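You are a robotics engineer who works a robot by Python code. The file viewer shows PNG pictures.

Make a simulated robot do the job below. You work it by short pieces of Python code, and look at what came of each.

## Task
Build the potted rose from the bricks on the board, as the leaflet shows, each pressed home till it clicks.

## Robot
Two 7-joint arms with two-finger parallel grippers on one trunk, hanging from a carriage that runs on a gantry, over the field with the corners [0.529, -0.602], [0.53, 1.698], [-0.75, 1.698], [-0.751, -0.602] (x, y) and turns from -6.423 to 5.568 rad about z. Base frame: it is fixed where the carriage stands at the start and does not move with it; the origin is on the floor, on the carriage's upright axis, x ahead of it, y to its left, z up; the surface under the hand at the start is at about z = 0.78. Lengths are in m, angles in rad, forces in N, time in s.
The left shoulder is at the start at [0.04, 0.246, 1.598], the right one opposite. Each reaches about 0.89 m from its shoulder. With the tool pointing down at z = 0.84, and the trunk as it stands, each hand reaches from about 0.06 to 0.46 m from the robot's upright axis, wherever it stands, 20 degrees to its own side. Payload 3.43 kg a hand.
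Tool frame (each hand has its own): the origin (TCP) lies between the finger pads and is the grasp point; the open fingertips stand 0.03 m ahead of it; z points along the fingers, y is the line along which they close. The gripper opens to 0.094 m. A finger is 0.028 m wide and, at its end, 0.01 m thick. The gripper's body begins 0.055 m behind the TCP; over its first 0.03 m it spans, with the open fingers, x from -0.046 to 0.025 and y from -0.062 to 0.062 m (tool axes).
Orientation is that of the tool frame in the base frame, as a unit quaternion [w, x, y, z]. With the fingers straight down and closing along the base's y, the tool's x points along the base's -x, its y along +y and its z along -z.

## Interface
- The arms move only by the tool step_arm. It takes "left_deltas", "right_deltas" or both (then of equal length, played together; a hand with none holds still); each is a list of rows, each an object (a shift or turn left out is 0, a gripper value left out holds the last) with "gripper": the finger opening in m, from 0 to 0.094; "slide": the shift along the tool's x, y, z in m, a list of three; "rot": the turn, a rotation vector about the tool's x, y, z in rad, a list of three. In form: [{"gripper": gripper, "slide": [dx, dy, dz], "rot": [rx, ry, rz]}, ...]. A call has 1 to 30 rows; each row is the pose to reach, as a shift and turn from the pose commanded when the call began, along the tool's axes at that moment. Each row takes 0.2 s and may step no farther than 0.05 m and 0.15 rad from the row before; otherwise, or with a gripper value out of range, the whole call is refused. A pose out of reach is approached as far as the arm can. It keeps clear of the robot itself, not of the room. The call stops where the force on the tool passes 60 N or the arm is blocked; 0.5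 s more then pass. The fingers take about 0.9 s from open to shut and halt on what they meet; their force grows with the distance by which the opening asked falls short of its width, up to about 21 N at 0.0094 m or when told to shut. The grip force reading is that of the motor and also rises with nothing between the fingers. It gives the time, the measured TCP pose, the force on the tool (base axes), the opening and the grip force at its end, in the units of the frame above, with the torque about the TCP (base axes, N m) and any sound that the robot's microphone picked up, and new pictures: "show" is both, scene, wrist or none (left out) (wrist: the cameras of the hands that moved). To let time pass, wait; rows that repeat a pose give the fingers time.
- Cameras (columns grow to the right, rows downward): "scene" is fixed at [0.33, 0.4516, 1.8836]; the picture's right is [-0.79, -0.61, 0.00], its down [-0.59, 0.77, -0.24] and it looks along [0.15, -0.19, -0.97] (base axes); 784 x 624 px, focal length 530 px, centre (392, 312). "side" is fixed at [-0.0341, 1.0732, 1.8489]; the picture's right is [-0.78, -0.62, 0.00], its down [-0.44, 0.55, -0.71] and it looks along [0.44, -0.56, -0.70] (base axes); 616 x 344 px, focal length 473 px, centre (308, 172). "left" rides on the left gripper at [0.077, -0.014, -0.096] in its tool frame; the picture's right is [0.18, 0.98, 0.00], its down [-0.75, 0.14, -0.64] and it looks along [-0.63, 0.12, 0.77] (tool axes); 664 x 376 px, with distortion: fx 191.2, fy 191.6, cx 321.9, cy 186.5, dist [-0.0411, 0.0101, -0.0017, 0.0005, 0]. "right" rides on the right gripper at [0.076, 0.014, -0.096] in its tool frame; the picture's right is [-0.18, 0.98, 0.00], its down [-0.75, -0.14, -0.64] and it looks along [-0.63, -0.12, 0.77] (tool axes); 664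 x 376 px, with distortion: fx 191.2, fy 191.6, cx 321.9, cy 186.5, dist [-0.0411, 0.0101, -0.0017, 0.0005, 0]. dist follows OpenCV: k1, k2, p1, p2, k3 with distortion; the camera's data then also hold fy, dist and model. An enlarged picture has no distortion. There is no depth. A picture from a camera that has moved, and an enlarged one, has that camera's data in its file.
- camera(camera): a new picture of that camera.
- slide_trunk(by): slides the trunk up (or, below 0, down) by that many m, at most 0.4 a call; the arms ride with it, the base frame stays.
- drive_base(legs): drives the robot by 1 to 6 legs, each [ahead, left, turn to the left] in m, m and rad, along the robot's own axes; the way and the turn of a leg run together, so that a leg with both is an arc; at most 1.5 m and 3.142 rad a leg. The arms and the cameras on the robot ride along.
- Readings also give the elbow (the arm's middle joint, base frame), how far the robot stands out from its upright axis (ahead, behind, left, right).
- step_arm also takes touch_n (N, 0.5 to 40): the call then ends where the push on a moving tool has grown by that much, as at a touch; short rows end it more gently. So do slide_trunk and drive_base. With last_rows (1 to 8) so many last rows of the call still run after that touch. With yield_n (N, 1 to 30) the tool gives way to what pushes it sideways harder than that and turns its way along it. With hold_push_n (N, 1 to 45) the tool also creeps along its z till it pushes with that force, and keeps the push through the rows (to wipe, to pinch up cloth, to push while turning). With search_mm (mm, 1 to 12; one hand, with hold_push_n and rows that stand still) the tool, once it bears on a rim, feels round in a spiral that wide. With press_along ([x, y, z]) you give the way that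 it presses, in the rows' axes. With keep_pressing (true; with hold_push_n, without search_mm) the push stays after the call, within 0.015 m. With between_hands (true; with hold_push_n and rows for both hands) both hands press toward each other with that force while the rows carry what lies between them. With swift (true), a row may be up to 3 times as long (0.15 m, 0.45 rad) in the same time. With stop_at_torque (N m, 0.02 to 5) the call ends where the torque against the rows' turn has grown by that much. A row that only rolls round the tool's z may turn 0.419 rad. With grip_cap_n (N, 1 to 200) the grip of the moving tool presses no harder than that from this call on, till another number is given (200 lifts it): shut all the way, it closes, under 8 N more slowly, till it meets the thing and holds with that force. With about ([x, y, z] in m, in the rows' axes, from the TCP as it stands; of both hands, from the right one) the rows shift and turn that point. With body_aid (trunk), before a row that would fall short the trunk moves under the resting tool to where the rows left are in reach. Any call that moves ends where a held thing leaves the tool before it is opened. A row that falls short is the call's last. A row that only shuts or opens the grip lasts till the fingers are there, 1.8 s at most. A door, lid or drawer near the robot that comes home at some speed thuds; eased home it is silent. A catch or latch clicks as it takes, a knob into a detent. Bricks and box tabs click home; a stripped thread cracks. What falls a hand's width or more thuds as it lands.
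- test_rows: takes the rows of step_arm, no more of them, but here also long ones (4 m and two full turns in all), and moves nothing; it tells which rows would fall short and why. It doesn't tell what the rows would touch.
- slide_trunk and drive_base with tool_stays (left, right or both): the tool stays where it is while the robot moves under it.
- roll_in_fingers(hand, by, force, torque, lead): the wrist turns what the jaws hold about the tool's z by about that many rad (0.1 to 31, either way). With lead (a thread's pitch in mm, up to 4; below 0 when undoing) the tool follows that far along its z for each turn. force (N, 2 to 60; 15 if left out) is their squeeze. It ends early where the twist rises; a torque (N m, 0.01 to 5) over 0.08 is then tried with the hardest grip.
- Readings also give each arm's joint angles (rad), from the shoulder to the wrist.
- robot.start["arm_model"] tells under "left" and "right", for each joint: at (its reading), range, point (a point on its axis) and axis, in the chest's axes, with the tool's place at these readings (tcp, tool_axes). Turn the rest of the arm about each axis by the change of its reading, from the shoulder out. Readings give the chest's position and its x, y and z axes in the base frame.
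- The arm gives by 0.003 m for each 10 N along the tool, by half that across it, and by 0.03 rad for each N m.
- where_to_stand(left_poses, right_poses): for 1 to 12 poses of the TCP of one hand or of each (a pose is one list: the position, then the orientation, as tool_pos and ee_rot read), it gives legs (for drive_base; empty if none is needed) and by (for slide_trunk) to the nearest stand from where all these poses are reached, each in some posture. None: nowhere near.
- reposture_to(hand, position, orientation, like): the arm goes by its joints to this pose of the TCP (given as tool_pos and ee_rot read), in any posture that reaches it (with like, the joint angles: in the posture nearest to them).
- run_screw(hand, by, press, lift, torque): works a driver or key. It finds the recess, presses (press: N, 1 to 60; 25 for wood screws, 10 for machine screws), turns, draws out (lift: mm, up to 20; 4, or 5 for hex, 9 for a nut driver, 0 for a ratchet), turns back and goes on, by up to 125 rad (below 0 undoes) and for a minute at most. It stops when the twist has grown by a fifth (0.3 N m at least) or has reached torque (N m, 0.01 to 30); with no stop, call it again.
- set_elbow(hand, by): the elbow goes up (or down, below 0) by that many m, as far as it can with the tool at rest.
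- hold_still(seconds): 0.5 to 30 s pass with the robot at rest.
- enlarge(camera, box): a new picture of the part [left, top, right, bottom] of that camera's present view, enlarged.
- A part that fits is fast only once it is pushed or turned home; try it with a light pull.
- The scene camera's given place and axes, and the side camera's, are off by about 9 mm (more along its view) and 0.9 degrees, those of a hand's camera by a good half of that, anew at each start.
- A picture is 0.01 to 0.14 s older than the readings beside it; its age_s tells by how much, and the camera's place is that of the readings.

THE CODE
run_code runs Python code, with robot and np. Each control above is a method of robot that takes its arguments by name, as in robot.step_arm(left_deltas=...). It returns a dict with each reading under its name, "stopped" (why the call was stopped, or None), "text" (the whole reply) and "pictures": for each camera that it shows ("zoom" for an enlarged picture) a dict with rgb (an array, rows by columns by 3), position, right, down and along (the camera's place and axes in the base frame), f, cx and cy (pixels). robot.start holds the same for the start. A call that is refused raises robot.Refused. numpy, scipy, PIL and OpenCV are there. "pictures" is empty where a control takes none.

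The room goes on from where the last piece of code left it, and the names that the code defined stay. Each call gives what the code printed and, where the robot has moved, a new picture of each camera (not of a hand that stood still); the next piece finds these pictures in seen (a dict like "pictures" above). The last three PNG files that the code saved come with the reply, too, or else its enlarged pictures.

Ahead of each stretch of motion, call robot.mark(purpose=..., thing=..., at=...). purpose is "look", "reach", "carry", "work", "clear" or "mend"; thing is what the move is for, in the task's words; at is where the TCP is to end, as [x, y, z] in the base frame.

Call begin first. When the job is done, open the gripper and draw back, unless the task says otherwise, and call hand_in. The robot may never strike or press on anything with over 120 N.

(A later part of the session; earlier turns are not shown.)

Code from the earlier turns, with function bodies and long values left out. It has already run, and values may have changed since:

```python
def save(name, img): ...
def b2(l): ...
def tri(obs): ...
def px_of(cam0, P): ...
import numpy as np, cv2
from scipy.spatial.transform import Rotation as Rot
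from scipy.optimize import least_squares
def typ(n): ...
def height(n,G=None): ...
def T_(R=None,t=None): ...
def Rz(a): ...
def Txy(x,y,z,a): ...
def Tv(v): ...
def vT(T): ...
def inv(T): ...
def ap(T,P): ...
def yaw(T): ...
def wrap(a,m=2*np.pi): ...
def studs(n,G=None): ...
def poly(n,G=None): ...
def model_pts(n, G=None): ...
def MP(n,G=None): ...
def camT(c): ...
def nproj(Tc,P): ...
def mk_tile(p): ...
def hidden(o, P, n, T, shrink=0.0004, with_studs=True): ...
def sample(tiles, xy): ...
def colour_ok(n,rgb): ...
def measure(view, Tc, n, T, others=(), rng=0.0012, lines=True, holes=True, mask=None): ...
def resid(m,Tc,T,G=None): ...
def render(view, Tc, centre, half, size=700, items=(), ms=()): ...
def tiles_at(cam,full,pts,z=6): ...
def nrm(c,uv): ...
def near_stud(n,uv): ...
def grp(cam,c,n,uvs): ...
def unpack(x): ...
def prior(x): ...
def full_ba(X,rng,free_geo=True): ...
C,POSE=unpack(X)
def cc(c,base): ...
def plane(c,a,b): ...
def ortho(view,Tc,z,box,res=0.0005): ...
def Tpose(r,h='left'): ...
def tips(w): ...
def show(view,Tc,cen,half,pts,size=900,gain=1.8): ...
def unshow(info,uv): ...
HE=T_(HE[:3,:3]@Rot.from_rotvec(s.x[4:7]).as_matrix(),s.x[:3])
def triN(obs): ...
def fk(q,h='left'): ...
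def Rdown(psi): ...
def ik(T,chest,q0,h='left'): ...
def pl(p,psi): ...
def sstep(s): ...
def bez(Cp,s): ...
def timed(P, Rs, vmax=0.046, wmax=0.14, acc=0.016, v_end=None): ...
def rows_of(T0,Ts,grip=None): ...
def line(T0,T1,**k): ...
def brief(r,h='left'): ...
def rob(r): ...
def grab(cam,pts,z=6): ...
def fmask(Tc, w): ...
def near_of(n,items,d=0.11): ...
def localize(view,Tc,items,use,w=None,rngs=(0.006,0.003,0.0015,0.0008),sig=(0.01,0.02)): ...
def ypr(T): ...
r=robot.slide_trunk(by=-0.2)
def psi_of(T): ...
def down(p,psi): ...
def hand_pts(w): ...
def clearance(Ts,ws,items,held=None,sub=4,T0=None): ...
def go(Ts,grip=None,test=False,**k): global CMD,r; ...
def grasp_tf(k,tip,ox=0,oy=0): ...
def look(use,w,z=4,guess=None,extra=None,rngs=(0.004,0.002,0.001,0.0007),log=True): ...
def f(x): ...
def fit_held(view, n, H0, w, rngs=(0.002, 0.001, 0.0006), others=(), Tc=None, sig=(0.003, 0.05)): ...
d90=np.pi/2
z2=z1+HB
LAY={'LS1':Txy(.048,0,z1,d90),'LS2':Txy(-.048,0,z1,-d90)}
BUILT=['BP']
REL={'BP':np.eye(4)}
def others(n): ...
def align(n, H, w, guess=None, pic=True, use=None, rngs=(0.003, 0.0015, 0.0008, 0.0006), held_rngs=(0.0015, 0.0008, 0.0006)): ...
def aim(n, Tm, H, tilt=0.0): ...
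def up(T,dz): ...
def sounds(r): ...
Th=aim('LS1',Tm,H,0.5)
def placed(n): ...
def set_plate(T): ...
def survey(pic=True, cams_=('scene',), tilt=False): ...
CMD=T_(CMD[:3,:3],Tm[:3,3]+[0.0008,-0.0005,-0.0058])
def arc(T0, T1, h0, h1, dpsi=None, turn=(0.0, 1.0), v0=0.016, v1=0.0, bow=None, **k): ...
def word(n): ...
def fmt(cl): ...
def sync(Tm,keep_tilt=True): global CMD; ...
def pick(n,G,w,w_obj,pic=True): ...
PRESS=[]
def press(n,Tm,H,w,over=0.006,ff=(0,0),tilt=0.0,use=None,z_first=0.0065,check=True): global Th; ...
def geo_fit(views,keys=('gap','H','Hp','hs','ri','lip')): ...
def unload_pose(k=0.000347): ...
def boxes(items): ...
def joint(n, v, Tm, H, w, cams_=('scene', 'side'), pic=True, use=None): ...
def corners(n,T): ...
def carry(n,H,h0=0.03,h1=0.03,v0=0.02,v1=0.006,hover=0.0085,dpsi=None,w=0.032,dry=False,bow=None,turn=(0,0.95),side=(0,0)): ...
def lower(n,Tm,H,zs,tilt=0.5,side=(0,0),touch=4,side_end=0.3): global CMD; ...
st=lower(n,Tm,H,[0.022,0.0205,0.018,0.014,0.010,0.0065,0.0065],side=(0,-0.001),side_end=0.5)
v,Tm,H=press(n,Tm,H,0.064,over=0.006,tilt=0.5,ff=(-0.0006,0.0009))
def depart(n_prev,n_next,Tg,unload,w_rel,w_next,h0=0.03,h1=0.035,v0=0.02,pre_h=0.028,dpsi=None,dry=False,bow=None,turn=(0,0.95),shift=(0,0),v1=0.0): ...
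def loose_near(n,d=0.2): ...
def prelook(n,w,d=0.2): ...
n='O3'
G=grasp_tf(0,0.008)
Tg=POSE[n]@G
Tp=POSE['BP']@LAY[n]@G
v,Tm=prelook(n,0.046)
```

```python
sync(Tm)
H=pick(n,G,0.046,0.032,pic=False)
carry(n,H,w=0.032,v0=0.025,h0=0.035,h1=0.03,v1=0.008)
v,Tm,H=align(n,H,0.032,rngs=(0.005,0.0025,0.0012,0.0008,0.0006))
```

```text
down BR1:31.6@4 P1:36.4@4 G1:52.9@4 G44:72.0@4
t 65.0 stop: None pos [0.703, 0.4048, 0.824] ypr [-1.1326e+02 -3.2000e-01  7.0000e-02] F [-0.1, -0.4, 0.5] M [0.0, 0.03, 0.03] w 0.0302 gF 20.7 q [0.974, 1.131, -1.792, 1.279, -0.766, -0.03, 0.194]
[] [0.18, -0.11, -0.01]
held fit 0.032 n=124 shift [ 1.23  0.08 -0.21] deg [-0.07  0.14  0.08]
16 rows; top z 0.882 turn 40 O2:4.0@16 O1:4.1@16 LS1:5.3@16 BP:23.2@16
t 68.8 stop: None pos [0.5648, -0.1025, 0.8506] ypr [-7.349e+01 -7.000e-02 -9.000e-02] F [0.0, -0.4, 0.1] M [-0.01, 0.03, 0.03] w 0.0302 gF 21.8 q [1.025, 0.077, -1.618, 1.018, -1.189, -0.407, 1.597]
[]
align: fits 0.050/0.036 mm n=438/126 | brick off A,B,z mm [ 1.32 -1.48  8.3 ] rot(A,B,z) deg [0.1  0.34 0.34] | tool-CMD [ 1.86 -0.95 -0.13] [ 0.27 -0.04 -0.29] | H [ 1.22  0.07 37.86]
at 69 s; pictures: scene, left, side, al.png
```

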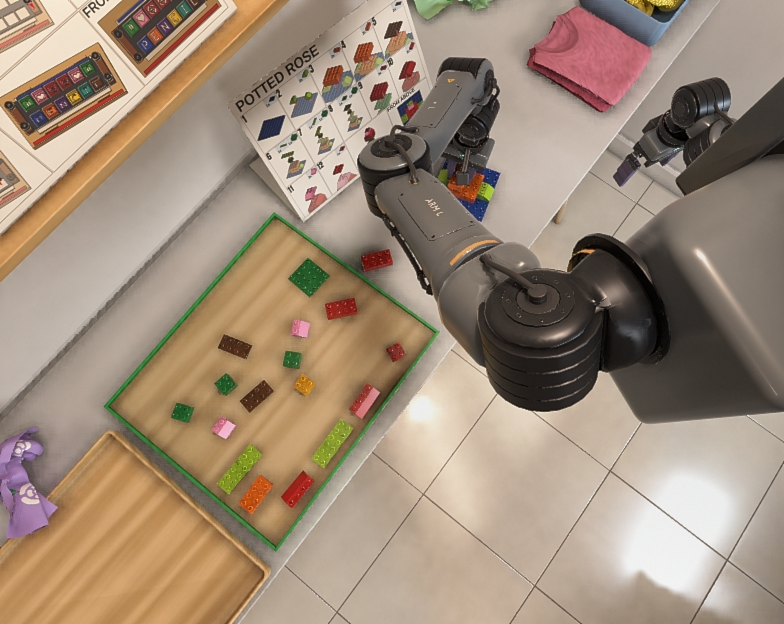

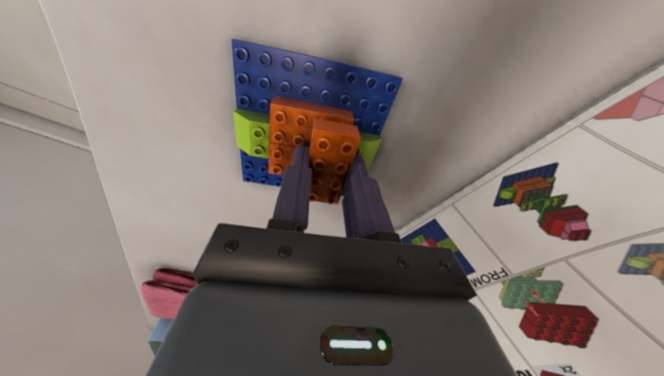

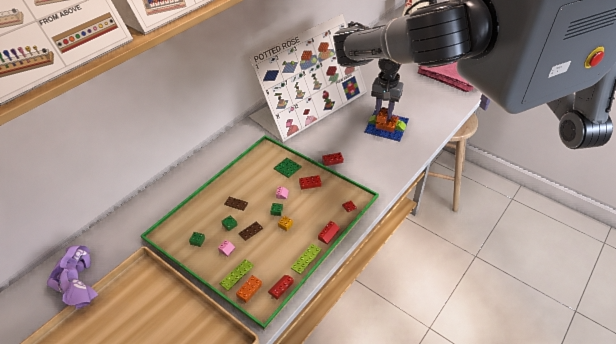

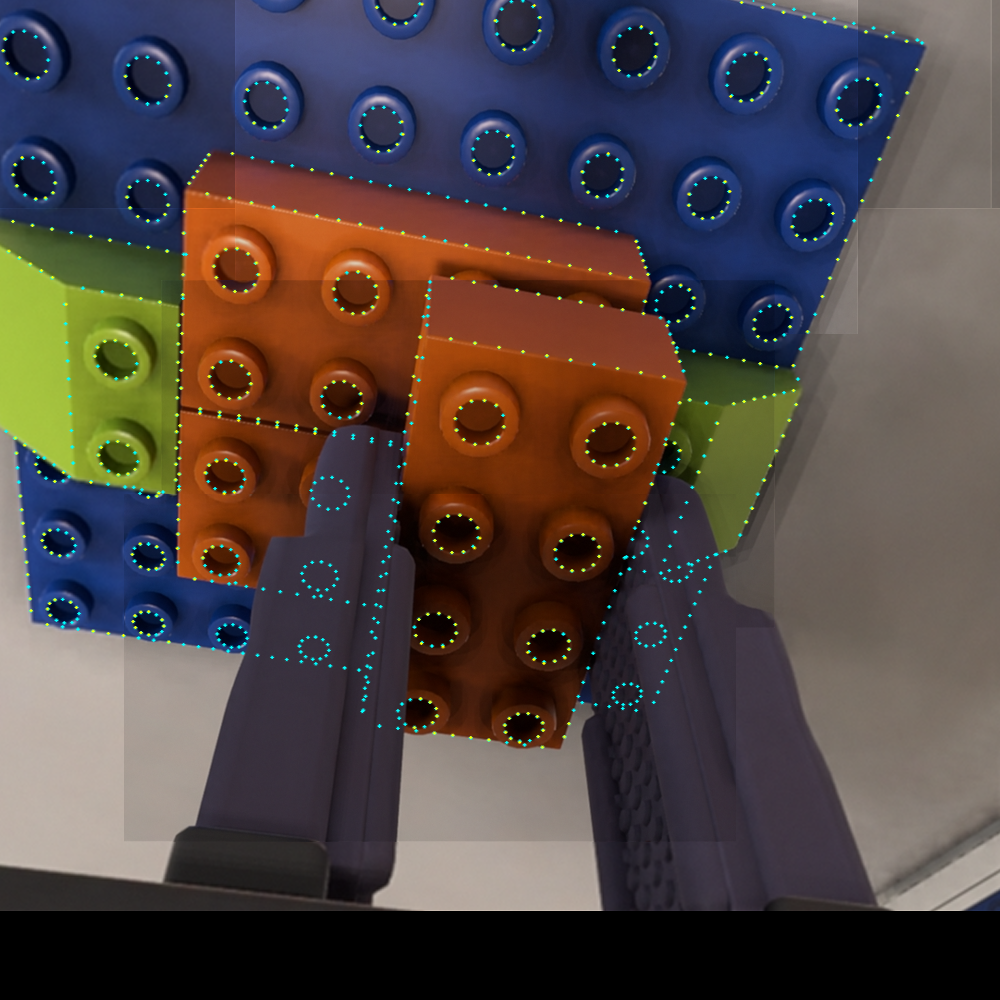

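```python
v,Tm,H=press(n,Tm,H,0.032,over=0.006,tilt=0.5,ff=(-0.0012,0.0016))
```

```text
t 70.5 stop: None pos [0.5632, -0.101, 0.8422] ypr [-7.399e+01  2.000e-02  4.100e-01] F [-0.3, 1.4, 15.6] M [0.12, 0.03, 0.0] w 0.0303 gF 20.7 q [1.012, 0.068, -1.63, 1.002, -1.171, -0.417, 1.581]
[] mean F [0.11, 1.85, 16.15]
align: fits 0.045/0.037 mm n=429/132 | brick off A,B,z mm [-0.03  0.07  0.75] rot(A,B,z) deg [ 0.23  0.75 -0.07] | tool-CMD [ 3.03 -2.7   6.23] [0.34 0.05 0.12] | H [ 1.36 -0.15 37.48]
at 71 s; pictures: scene, left, side, al.png
```

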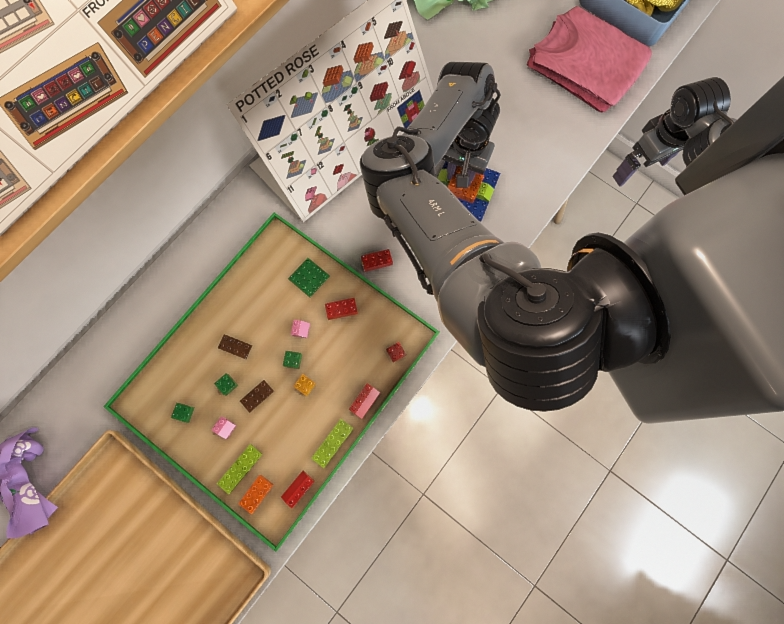

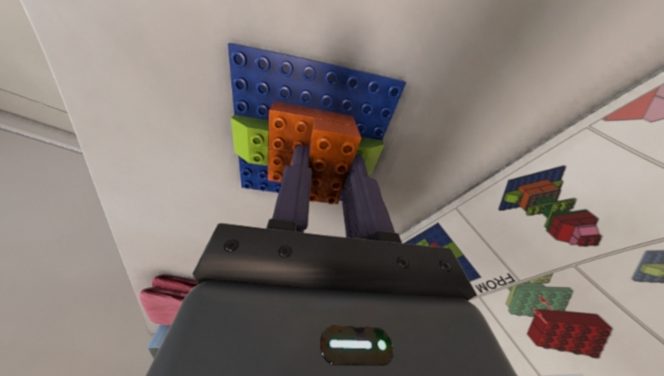

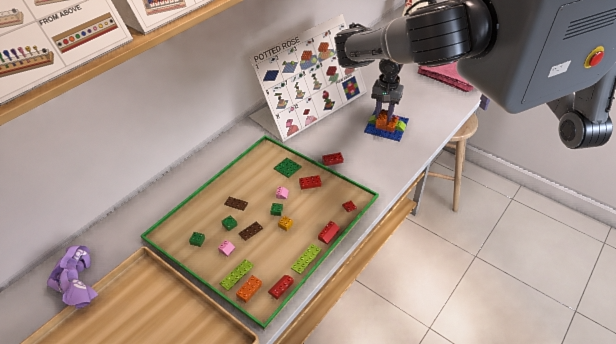

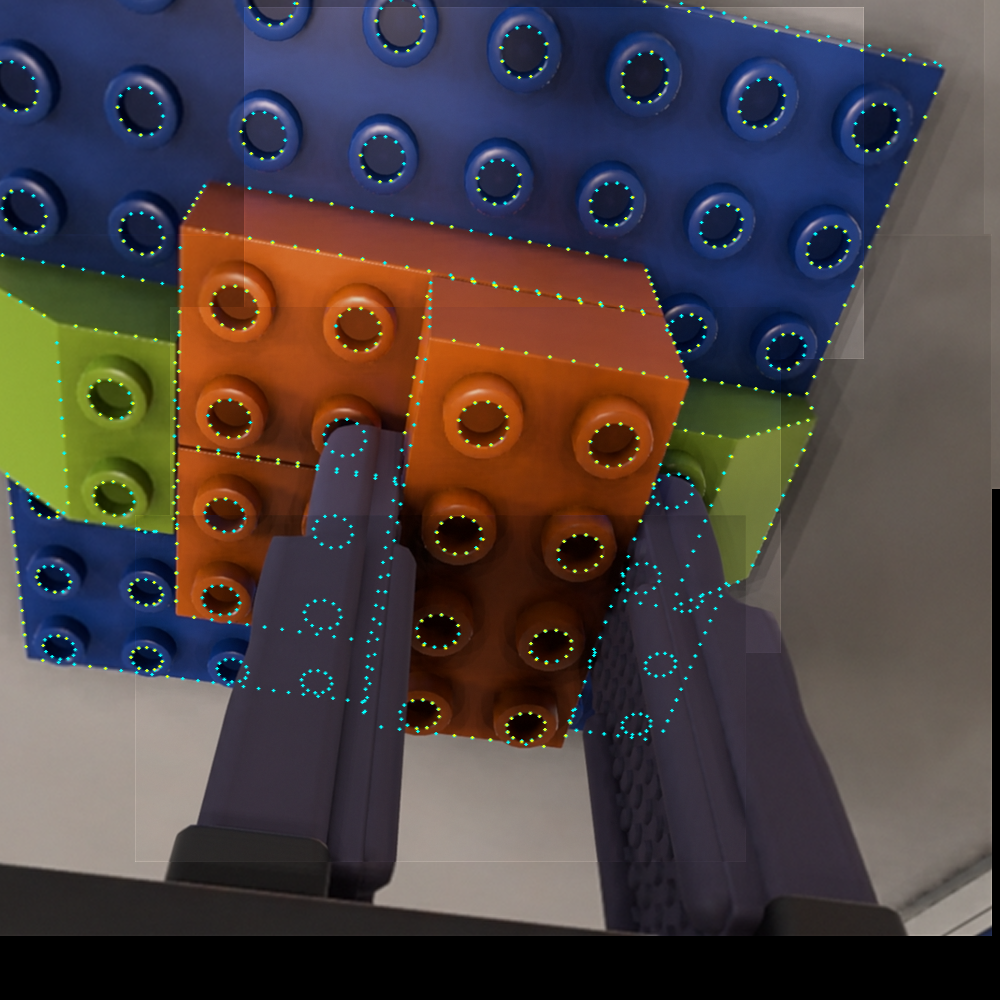

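```python
def press_more(n,Tm,H,w,more=0.003,ff=(-0.0006,0.0009),use=None,tilt=0.0):
    global Th
    D=np.eye(4)
    if tilt:
        Tb=Tm@H; wv=Rot.from_matrix((POSE['BP']@LAY[n])[:3,:3]@Tb[:3,:3].T).as_rotvec()*[tilt,tilt,0]; R=Rot.from_rotvec(wv).as_matrix(); c=(CMD@H)[:3,3]; D=T_(R,c-R@c); Th=D@Th
    Ts=[T_(t=np.r_[ff,-more]*s)@D@CMD for s in (0.5,1,1,1)]
    go(Ts); print(sounds(r),'mean F',r.get('left_mean force'))
    PRESS.append(dict(n=n,Th=Th.copy(),cmd=CMD.copy(),F=r.get('left_mean force'),q=r['left_joint angles'],click='click' in r['text']))
    return align(n,H,w,guess=Tm,use=use,rngs=(0.002,0.001,0.0006))
v,Tm,H=press_more(n,Tm,H,0.032,tilt=0.4)
```

```text
t 71.4 stop: None pos [0.5631, -0.1007, 0.8406] ypr [-73.99  -0.32   0.53] F [-0.1, 0.7, 20.1] M [0.1, 0.0, -0.04] w 0.0303 gF 21.1 q [1.011, 0.072, -1.63, 1.009, -1.166, -0.421, 1.581]
['heard: click'] mean F [-0.47, 0.77, 19.91]
align: fits 0.042/0.036 mm n=428/123 | brick off A,B,z mm [-0.03  0.19  0.28] rot(A,B,z) deg [ 0.13  0.34 -0.05] | tool-CMD [ 3.73 -3.52  8.54] [ 0.28 -0.06 -0.12] | H [ 1.5  -0.1  37.25]
at 71 s; pictures: scene, side, al.png
```

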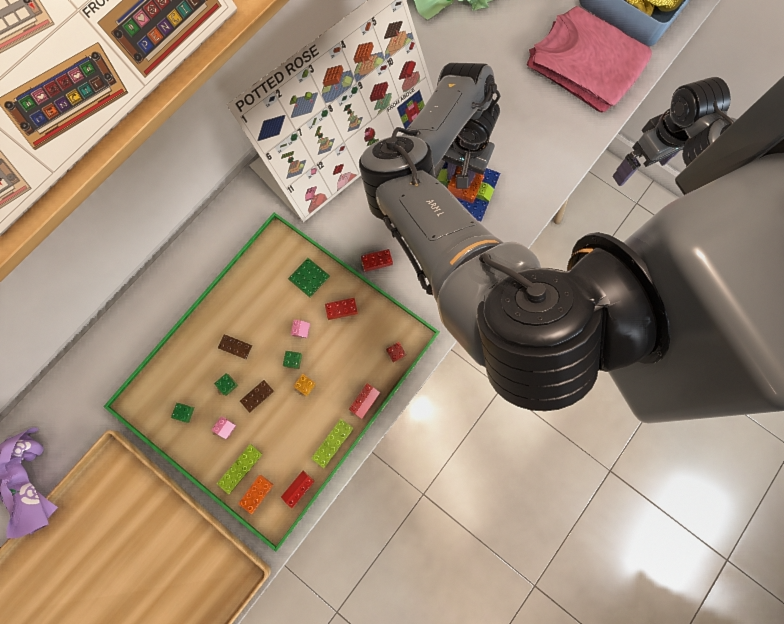

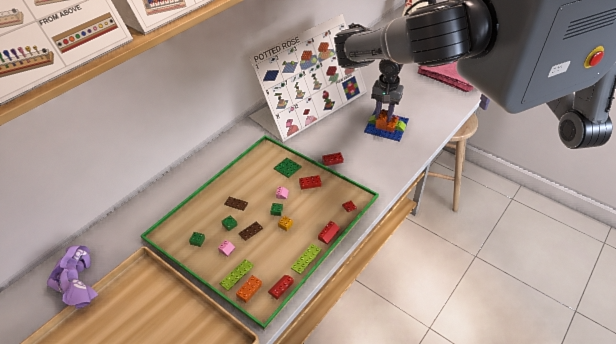

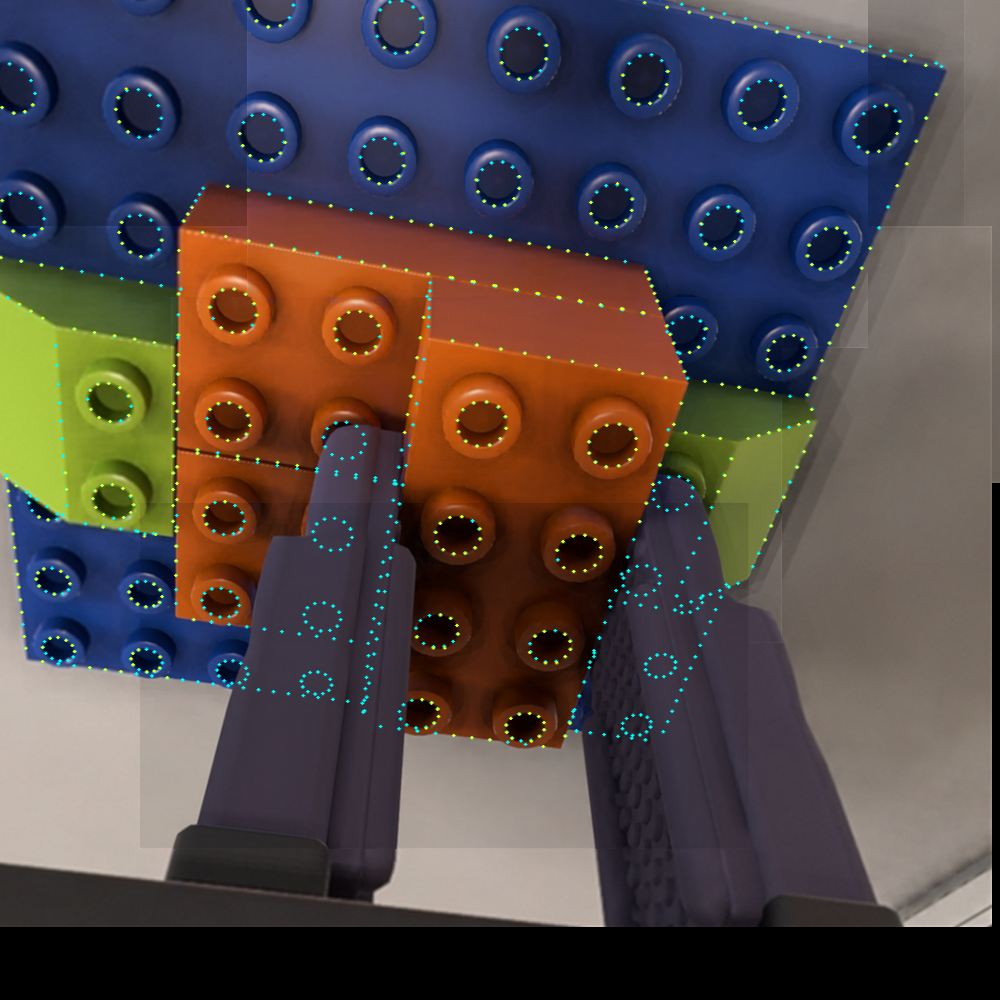

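```python
def unload_pose(dz=-0.0002): return up(Th,dz)
def seat_check(vs,ns):
    # free fit of single pieces against where they should be
    items=[(m,POSE[m]) for m in BUILT]
    for n in ns:
        T=POSE[n].copy()
        for rng in (0.0015,0.0008):
            ms=[(c,measure(vs[c],vs[c].get('Tc',C[c]),n,T,items,rng=rng)) for c in vs]; ms=[(c,m) for c,m in ms if m is not None]
            s=least_squares(lambda x:np.r_[rob(np.concatenate([resid(m,vs[c].get('Tc',C[c]),T@Tv(x)) for c,m in ms])),x/np.repeat([0.003,0.05],3)],np.zeros(6),x_scale=0.001); T=T@Tv(s.x)
        d=vT(inv(POSE[n])@T); print('  seat',n,[(c,len(m['idx'])) for c,m in ms],(REL[n][:3,:3]@d[:3]*1e3).round(2),np.degrees(REL[n][:3,:3]@d[3:]).round(2))
def survey2(ns):
    vs=survey()
    if vs is None: return
    sv=grab('side',np.concatenate([corners(n,POSE[n]) for n in BUILT])); items=[(m,POSE[m]) for m in BUILT]
    ms=[measure(sv,C['side'],n,T,items,rng=0.001) for n,T in items]
    if sum(len(m['idx']) for m in ms if m is not None)>300:
        sv['Tc'],_,e=localize(sv,C['side'],items,[m for m in BUILT if m not in ns],rngs=(0.001,),sig=(0.0003,0.0003)); vs['side']=sv
    seat_check(vs,ns)
    top=max(REL[n][2,3] for n in BUILT); cen=POSE['BP'][:3,3]+[0,0,top/2+0.005]; hh=max(0.09,top*0.5+0.05)
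    save('sv.png',np.hstack([render(vs['scene'],C['scene'],cen,hh,700),render(sv,C['side'],cen,hh,700)]))
placed('O3')
n='O4'; G=grasp_tf(-1,0.005); Tg=POSE[n]@G; Tp=POSE['BP']@LAY[n]@G; print(ypr(Tg),ypr(Tp),fmt(clearance([Tp],[0.064],others(n),T0=up(Tp,0.03))))
depart('O3',n,Tg,unload_pose(),0.044,0.075,pre_h=0.031)
survey2(['O3'])
v,Tm=prelook(n,0.075)
```

```text
[3.19971837 0.         0.        ] [16.10064943  0.          0.        ] O3:2.1@1 O1:3.4@1 O2:3.4@1 LS2:17.0@1
21 rows; top z 0.885 turn 77 O3:4.5@1 O1:5.4@1 O2:5.5@1 LS1:5.9@1 | at grasp rim2:5.1@1 L2:24.6@1 RS2:27.8@1 L1:67.6@1
t 72.3 stop: None pos [0.5627, -0.1004, 0.8409] ypr [-73.99  -0.32   0.53] F [-0.9, 0.1, 0.6] M [0.0, -0.02, 0.01] w 0.0435 gF 0.0 q [1.012, 0.073, -1.628, 1.009, -1.168, -0.422, 1.58]
[]
t 76.9 stop: None pos [0.4737, 0.6743, 0.852] ypr [ 3.55 -0.1  -0.35] F [-0.7, -0.2, -0.4] M [0.0, 0.01, -0.01] w 0.0747 gF 0.0 q [0.429, 1.656, -1.908, 1.485, -0.093, 0.166, 2.023]
[] elbow [0.4156, 0.6033, 1.3933]
survey: fit 0.073 n=887; plate moved mm [0.48 0.2 ] deg -0.26 now [ 0.5472 -0.1   ] 15.85
  seat O3 [('scene', 146), ('side', 146)] [ 0.1  -0.07  0.02] [-0.07  0.04 -0.06]
look: med 0.052 mm, 5 bricks tool [0.4729 0.6777 0.8543] [ 3.42  0.02 -0.38] minus CMD mm [-1.35 -1.21 -0.33] yaw 0.22 minus read [-0.8  3.4  2.3]
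at 77 s; pictures: scene, left, side, sv.png, t.png
```

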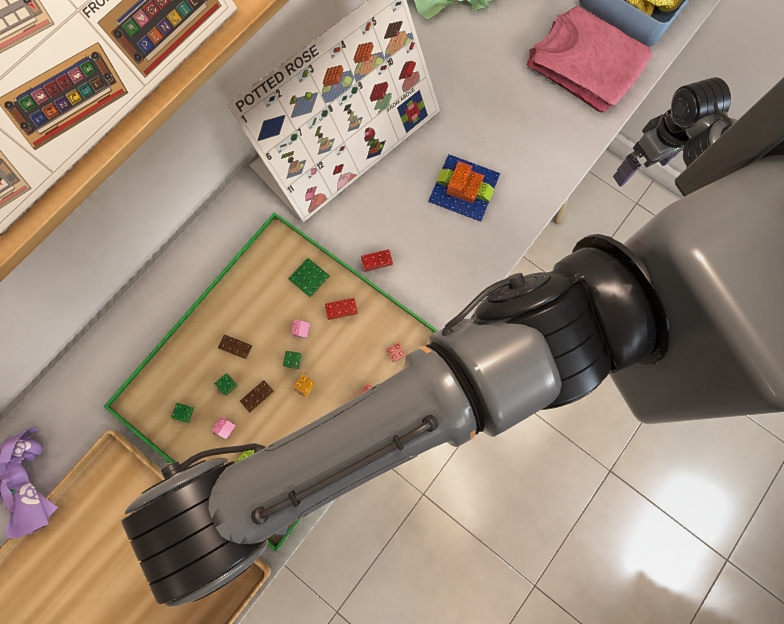

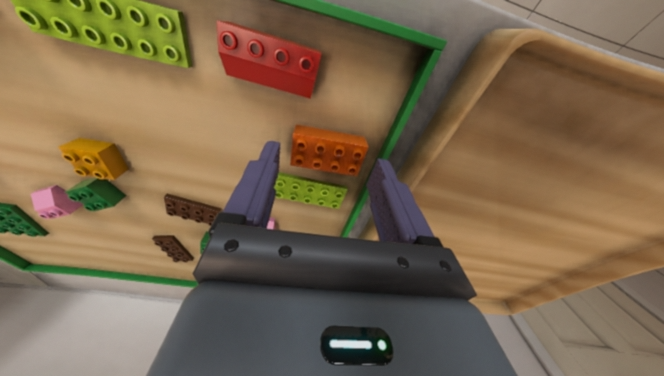

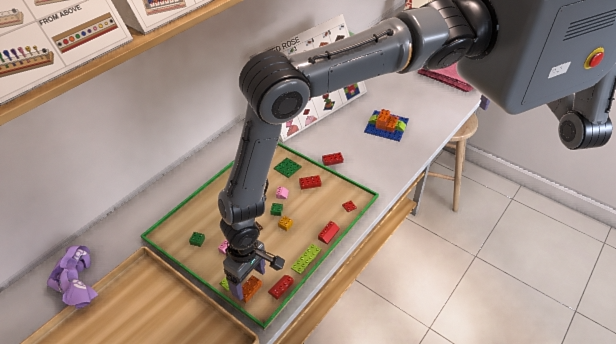

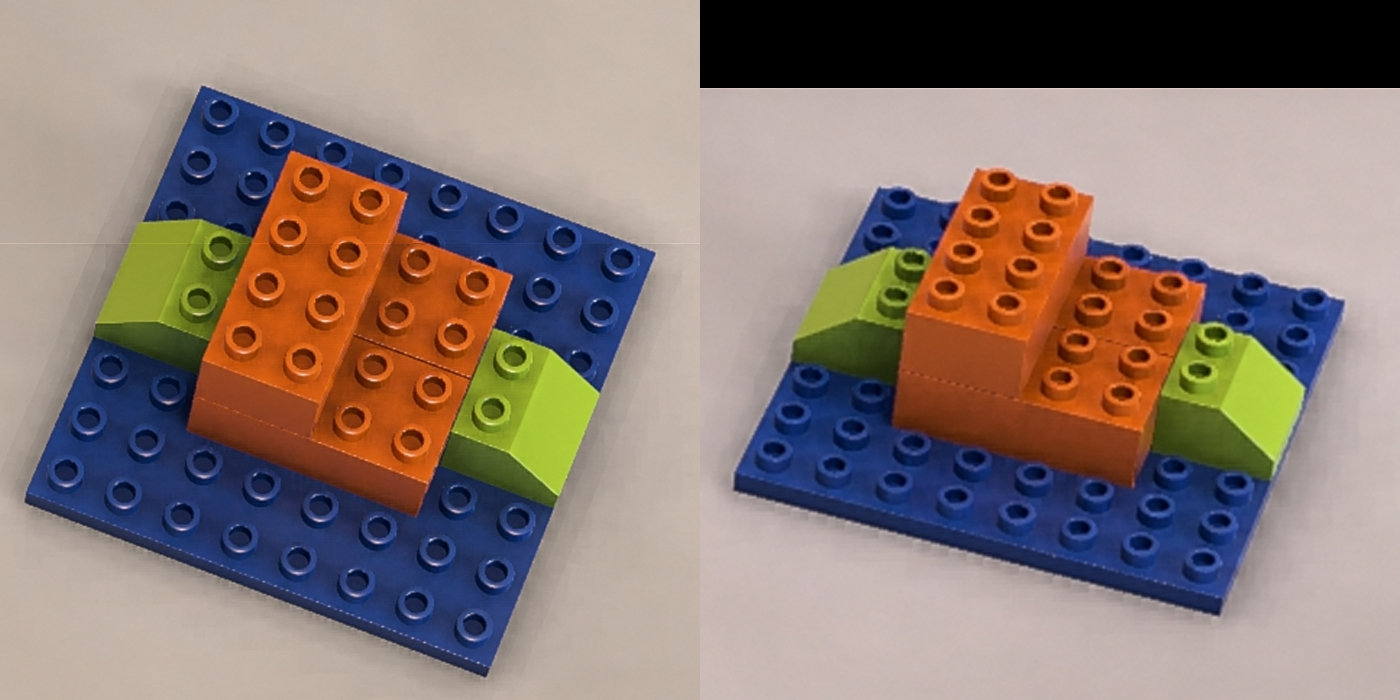

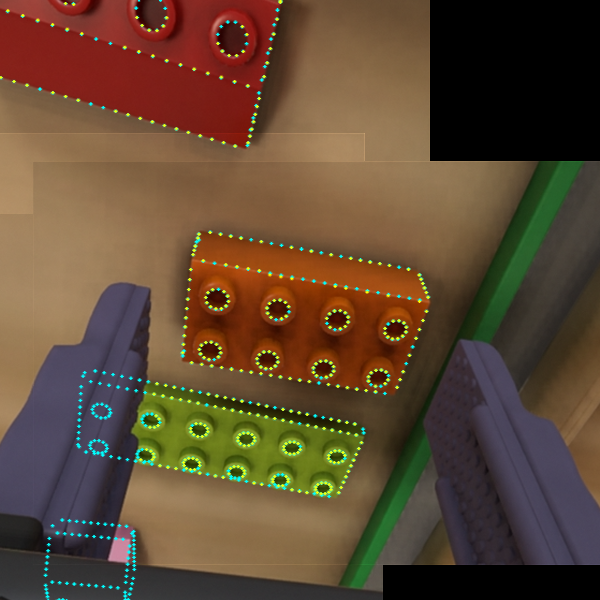

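```python
def back(v,cen,half,size,uv,z):
    c=nproj(v['Tc'],[cen])[0]; h=half/ap(inv(v['Tc']),cen)[2]; x=unshow((c,h,size),uv); d=v['Tc'][:3,:3]@np.r_[x,1]; o=v['Tc'][:3,3]; return o+d*(z-o[2])/d[2]
pr=[back(v,POSE[n][:3,3],0.09,600,uv,0.7886) for uv in [(343,587),(465,335),(545,165)]]; print(np.round(pr,4))
assert pr[1][1]-POSE[n][1,3]>0.0375+0.010+0.002
sync(Tm)
H=pick(n,G,0.075,0.064,pic=False)
carry(n,H,w=0.064,v0=0.025,h0=0.035,h1=0.03,v1=0.02,side=(-0.004,0),hover=0.009)
v,Tm,H=align(n,H,0.064,rngs=(0.005,0.0025,0.0012,0.0008,0.0006))
```

```text
[[0.6088 0.7357 0.7886]
 [0.4734 0.7324 0.7886]
 [0.4213 0.7305 0.7886]]
down rim2:5.1@4 L2:24.6@4 RS2:27.6@3 L1:67.6@4
t 79.0 stop: None pos [0.4747, 0.6751, 0.8213] ypr [ 3.44 -0.11 -0.12] F [-1.0, 0.1, -0.3] M [-0.03, 0.0, -0.03] w 0.0629 gF 20.8 q [0.401, 1.557, -1.93, 1.386, -0.038, 0.175, 2.065]
[] [0.0, -0.07, -0.15]
held fit 0.031 n=160 shift [-0.31  0.19 -0.08] deg [-0.4  -0.02  0.09]
22 rows; top z 0.887 turn 13 O3:4.1@21 O2:4.4@22 LS2:4.5@22 O1:4.7@22
Traceback (most recent call last):
  File "code45", line 8, in <module>
    carry(n,H,w=0.064,v0=0.025,h0=0.035,h1=0.03,v1=0.02,side=(-0.004,0),hover=0.009)
    ~~~~~^^^^^^^^^^^^^^^^^^^^^^^^^^^^^^^^^^^^^^^^^^^^^^^^^^^^^^^^^^^^^^^^^^^^^^^^^^^
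  File "code37", line 11, in carry
    if 'every row is in reach' not in t: raise RuntimeError(t)
                                         ^^^^^^^^^^^^^^^^^^^^^
RuntimeError: left hand would fall short: row 14, 15, 16, 17, 18, 19, 20, 21, 22 (row 14: joint 5, 7 at its end (1 is at the shoulder); short by 0.034 m and 0.017 rad; another posture of the arm reaches the last pose; with body_aid the robot looks for a place from which the rows are in reach)
at 79 s; pictures: scene, left, side, 467_zoom.png, 468_zoom.png, 469_zoom.png
```

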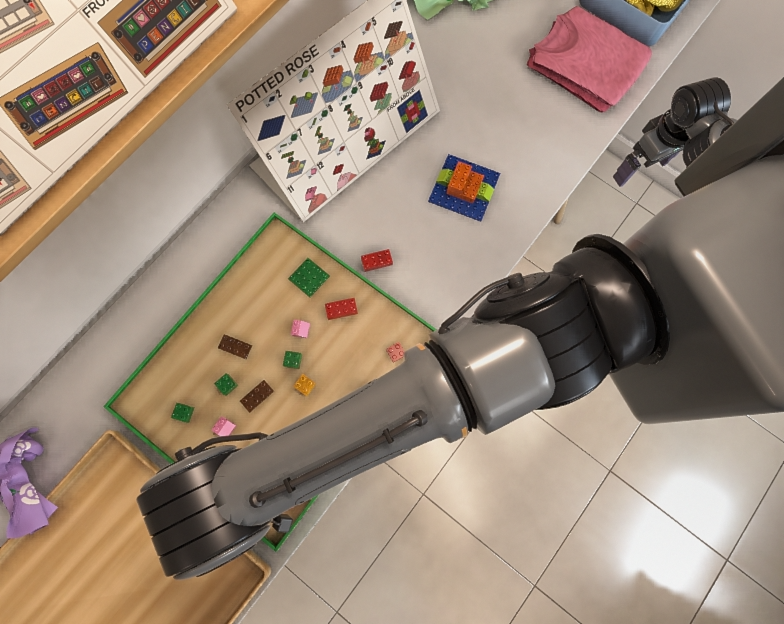

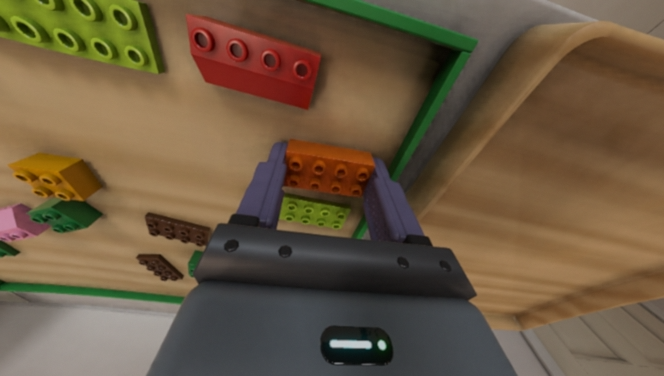

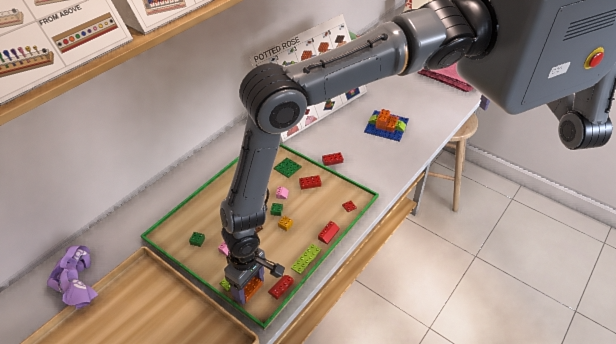

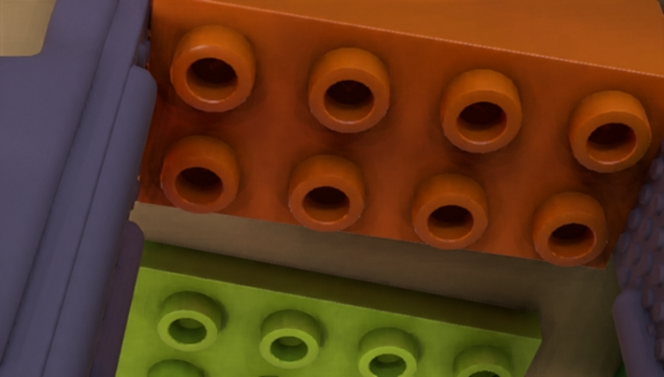

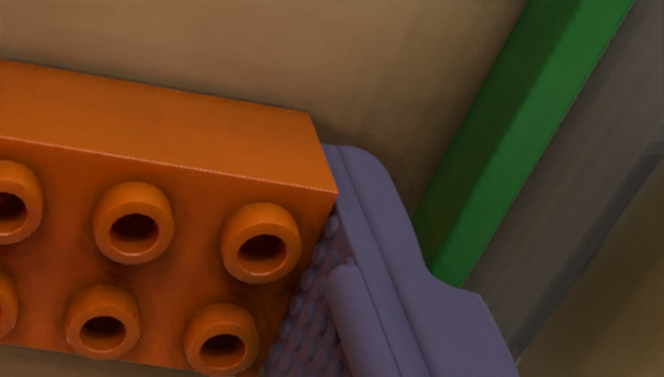

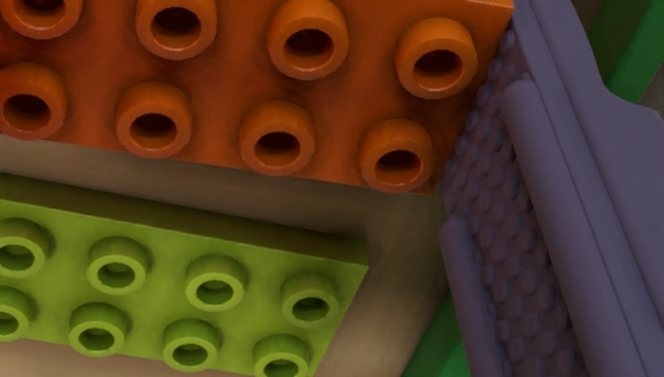

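```python
LAY['O4']=Txy(-0.016,0,z2,-d90)
Ts=carry(n,H,w=0.064,v0=0.025,h0=0.035,h1=0.03,v1=0.02,side=(-0.004,0),hover=0.009,dry=True)
```

```text
27 rows; top z 0.887 turn -167 O3:4.1@26 O1:4.4@27 LS2:4.5@27 O2:4.7@27
every row is in reach
at 79 s; pictures: scene, side
```

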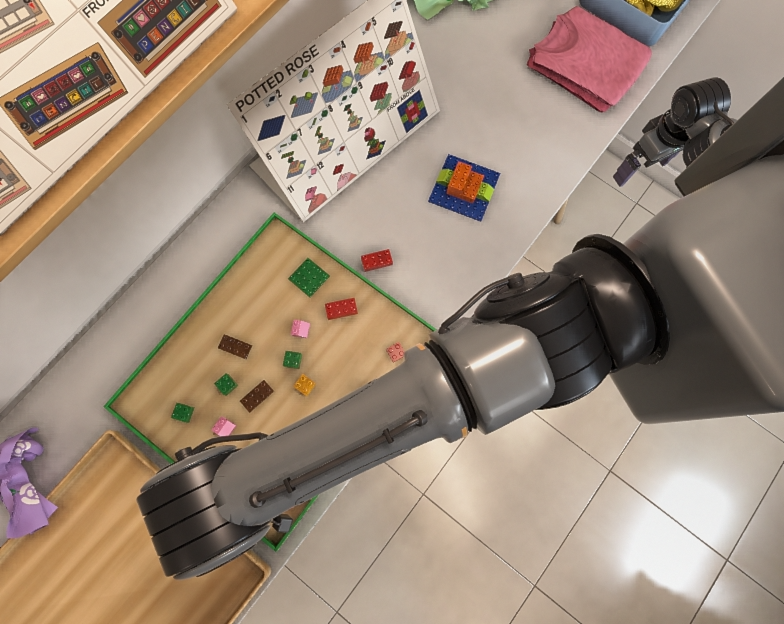

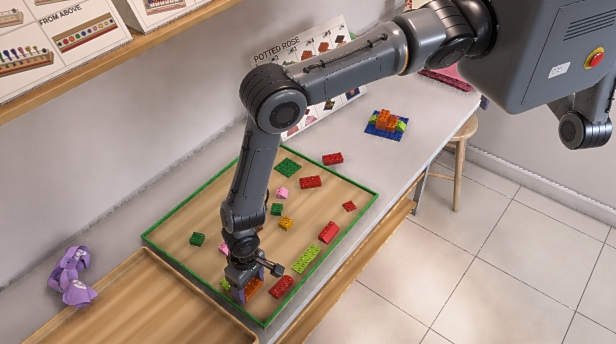

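```python
def align(n,H,w,guess=None,pic=True,use=None,rngs=(0.005,0.0025,0.0012,0.0008,0.0006),held_rngs=(0.0015,0.0008,0.0006)):
    G=CMD if guess is None else guess; use=use or BUILT
    pts=np.concatenate([corners(m,POSE[m]) for m in use]); v=grab('left',pts,z=3)
    v['tiles']+=tiles_at('left',v['full'],np.r_[corners(n,G@H),ap(G@H,poly(n)[0]*[1.3,1.3,0]-[0,0,0.02])],6)
    Tc=G@HE; built=[(m,POSE[m]) for m in BUILT]
    for i,rng in enumerate(rngs):
        items=built+[(n,Tc@inv(HE)@H)]
        Tc,ms,e=localize(v,Tc,items,use,w=w,rngs=(rng,))
        if i==len(rngs)-2: H,mh,eh=fit_held(v,n,H,w,rngs=held_rngs,others=built,Tc=Tc)
    Tm=Tc@inv(HE); d=vT(inv(POSE['BP']@LAY[n])@Tm@H); E=inv(POSE['BP'])@Tm@H; dp=(E[:3,3]-LAY[n][:3,3])*1e3
    print('align: fits %.3f/%.3f mm n=%d/%d'%(e,eh,sum(len(m['idx']) for m in ms),len(mh['idx'])),'| brick off A,B,z mm',dp.round(2),'rot(A,B,z) deg',np.degrees(LAY[n][:3,:3]@d[3:]).round(2),'| tool-CMD',((Tm[:3,3]-CMD[:3,3])*1e3).round(2),(ypr(Tm)-ypr(CMD)).round(2),'| H',(H[:3,3]*1e3).round(2))
    v['Tc']=Tc; v['off']=dp
    if pic: save('al.png',render(v,Tc,(Tm@H)[:3,3]-[0,0,0.01],0.08,800,built+[(n,Tm@H)],ms+[mh]))
    return v,Tm,H
carry(n,H,w=0.064,v0=0.025,h0=0.035,h1=0.03,v1=0.02,side=(-0.004,0),hover=0.009)
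v,Tm,H=align(n,H,0.064)
```

```text
27 rows; top z 0.887 turn -167 O3:4.1@26 O1:4.4@27 LS2:4.5@27 O2:4.7@27
t 85.1 stop: None pos [0.5275, -0.1092, 0.8492] ypr [-1.6413e+02 -3.0000e-02  2.3000e-01] F [0.4, 0.2, 0.9] M [0.02, 0.01, 0.0] w 0.0629 gF 21.0 q [1.056, 0.051, -1.733, 1.107, -1.162, -0.375, 0.164]
[]
align: fits 0.044/0.027 mm n=395/109 | brick off A,B,z mm [-3.3   0.05  9.22] rot(A,B,z) deg [-0.56 -0.19 -0.01] | tool-CMD [0.61 0.33 0.39] [-0.04  0.2   0.11] | H [-0.41  0.23 35.08]
at 85 s; pictures: scene, left, side, al.png
```

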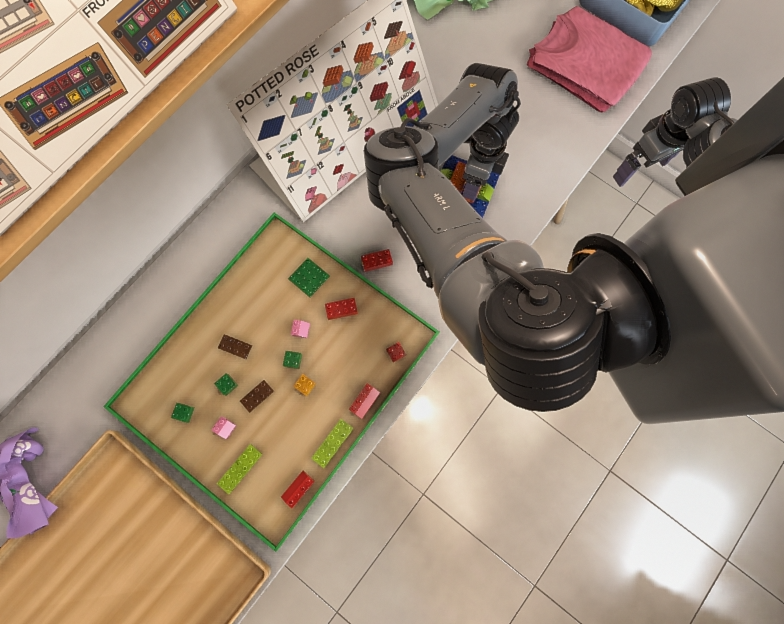

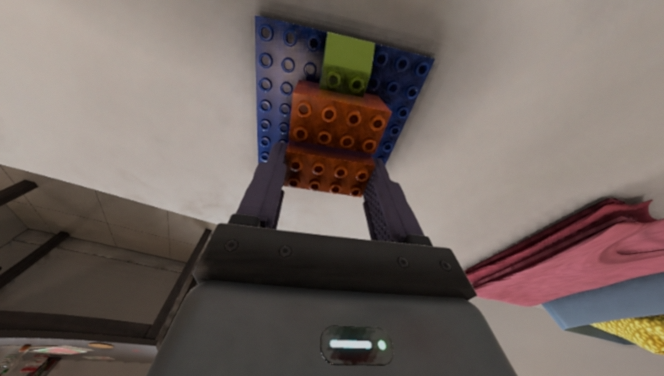

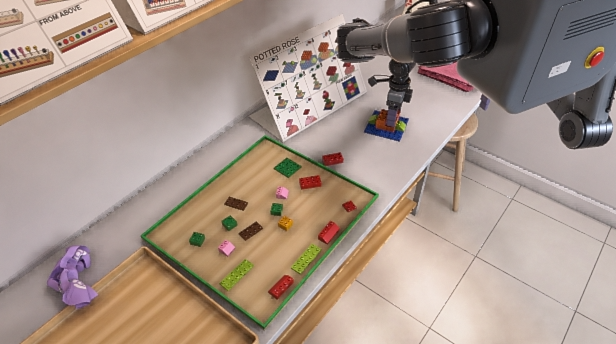

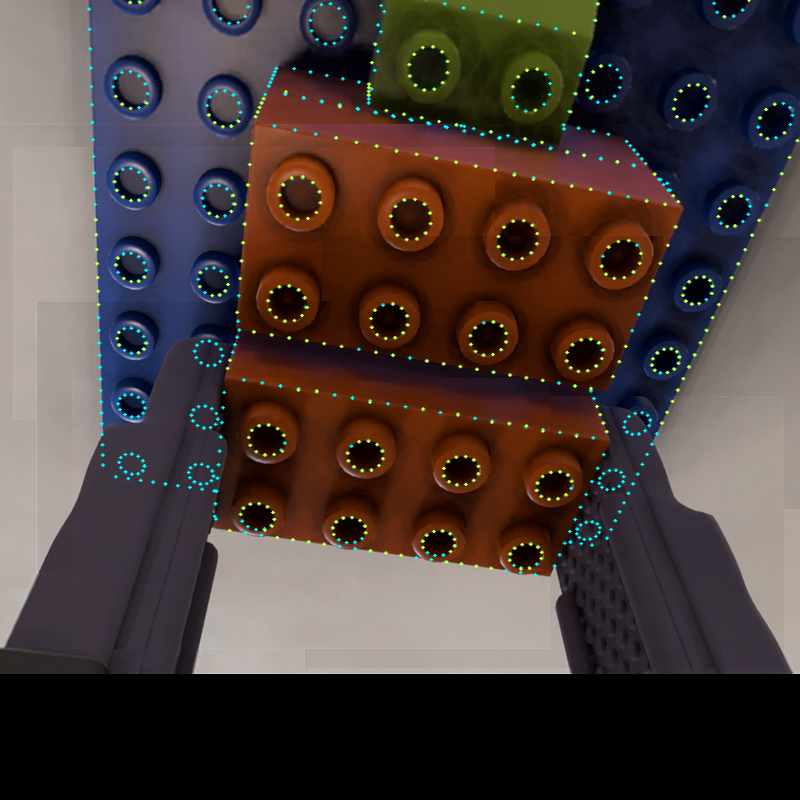

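```python
FF=np.array([-0.21,0.30])
def press(n,Tm,H,w,over=0.010,ff=None,tilt=0.7,use=None,z_first=0.0065,check=True):
    global Th
    ff=FF*over if ff is None else np.array(ff)
    Th=aim(n,Tm,H,tilt); z0=CMD[2,3]-Th[2,3]; zf=min(z_first,z0)
    zs=[zf,zf-0.0008,0.003,0.0]+list(-np.linspace(0,over,int(np.ceil(over/0.0035))+1)[1:])
    Ts=[T_(t=np.r_[ff*max(0,(0.0015-z))/(0.0015+over),z])@Th for z in zs]
    robot.mark(purpose="work",thing=word(n),at=Th[:3,3].tolist())
    go(Ts+[Ts[-1]]*2); print(sounds(r),'mean F',r.get('left_mean force'))
    PRESS.append(dict(n=n,Th=Th.copy(),cmd=CMD.copy(),F=r.get('left_mean force'),q=r['left_joint angles'],Tm0=Tm.copy(),plate0=POSE['BP'].copy(),click='click' in r['text']))
    if check: return align(n,H,w,guess=up(POSE['BP']@LAY[n]@inv(H),0.0005 if 'click' in r['text'] else 0.002),use=use,rngs=(0.004,0.002,0.001,0.0006))
v,Tm,H=press(n,Tm,H,0.064)
```

```text
t 86.9 stop: None pos [0.5329, -0.1087, 0.8388] ypr [-1.6413e+02 -1.0000e-01 -1.3000e-01] F [-0.5, 2.1, 23.9] M [0.12, 0.03, 0.08] w 0.0629 gF 20.9 q [1.042, 0.035, -1.742, 1.058, -1.143, -0.363, 0.133]
['heard: click'] mean F [-0.85, 1.5, 24.1]
align: fits 0.044/0.023 mm n=424/110 | brick off A,B,z mm [-0.32 -0.07 -0.39] rot(A,B,z) deg [-0.04  0.18 -0.08] | tool-CMD [ 2.58 -2.78  9.89] [-0.01  0.08  0.2 ] | H [-0.5   0.16 34.97]
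at 87 s; pictures: scene, left, side, al.png
```

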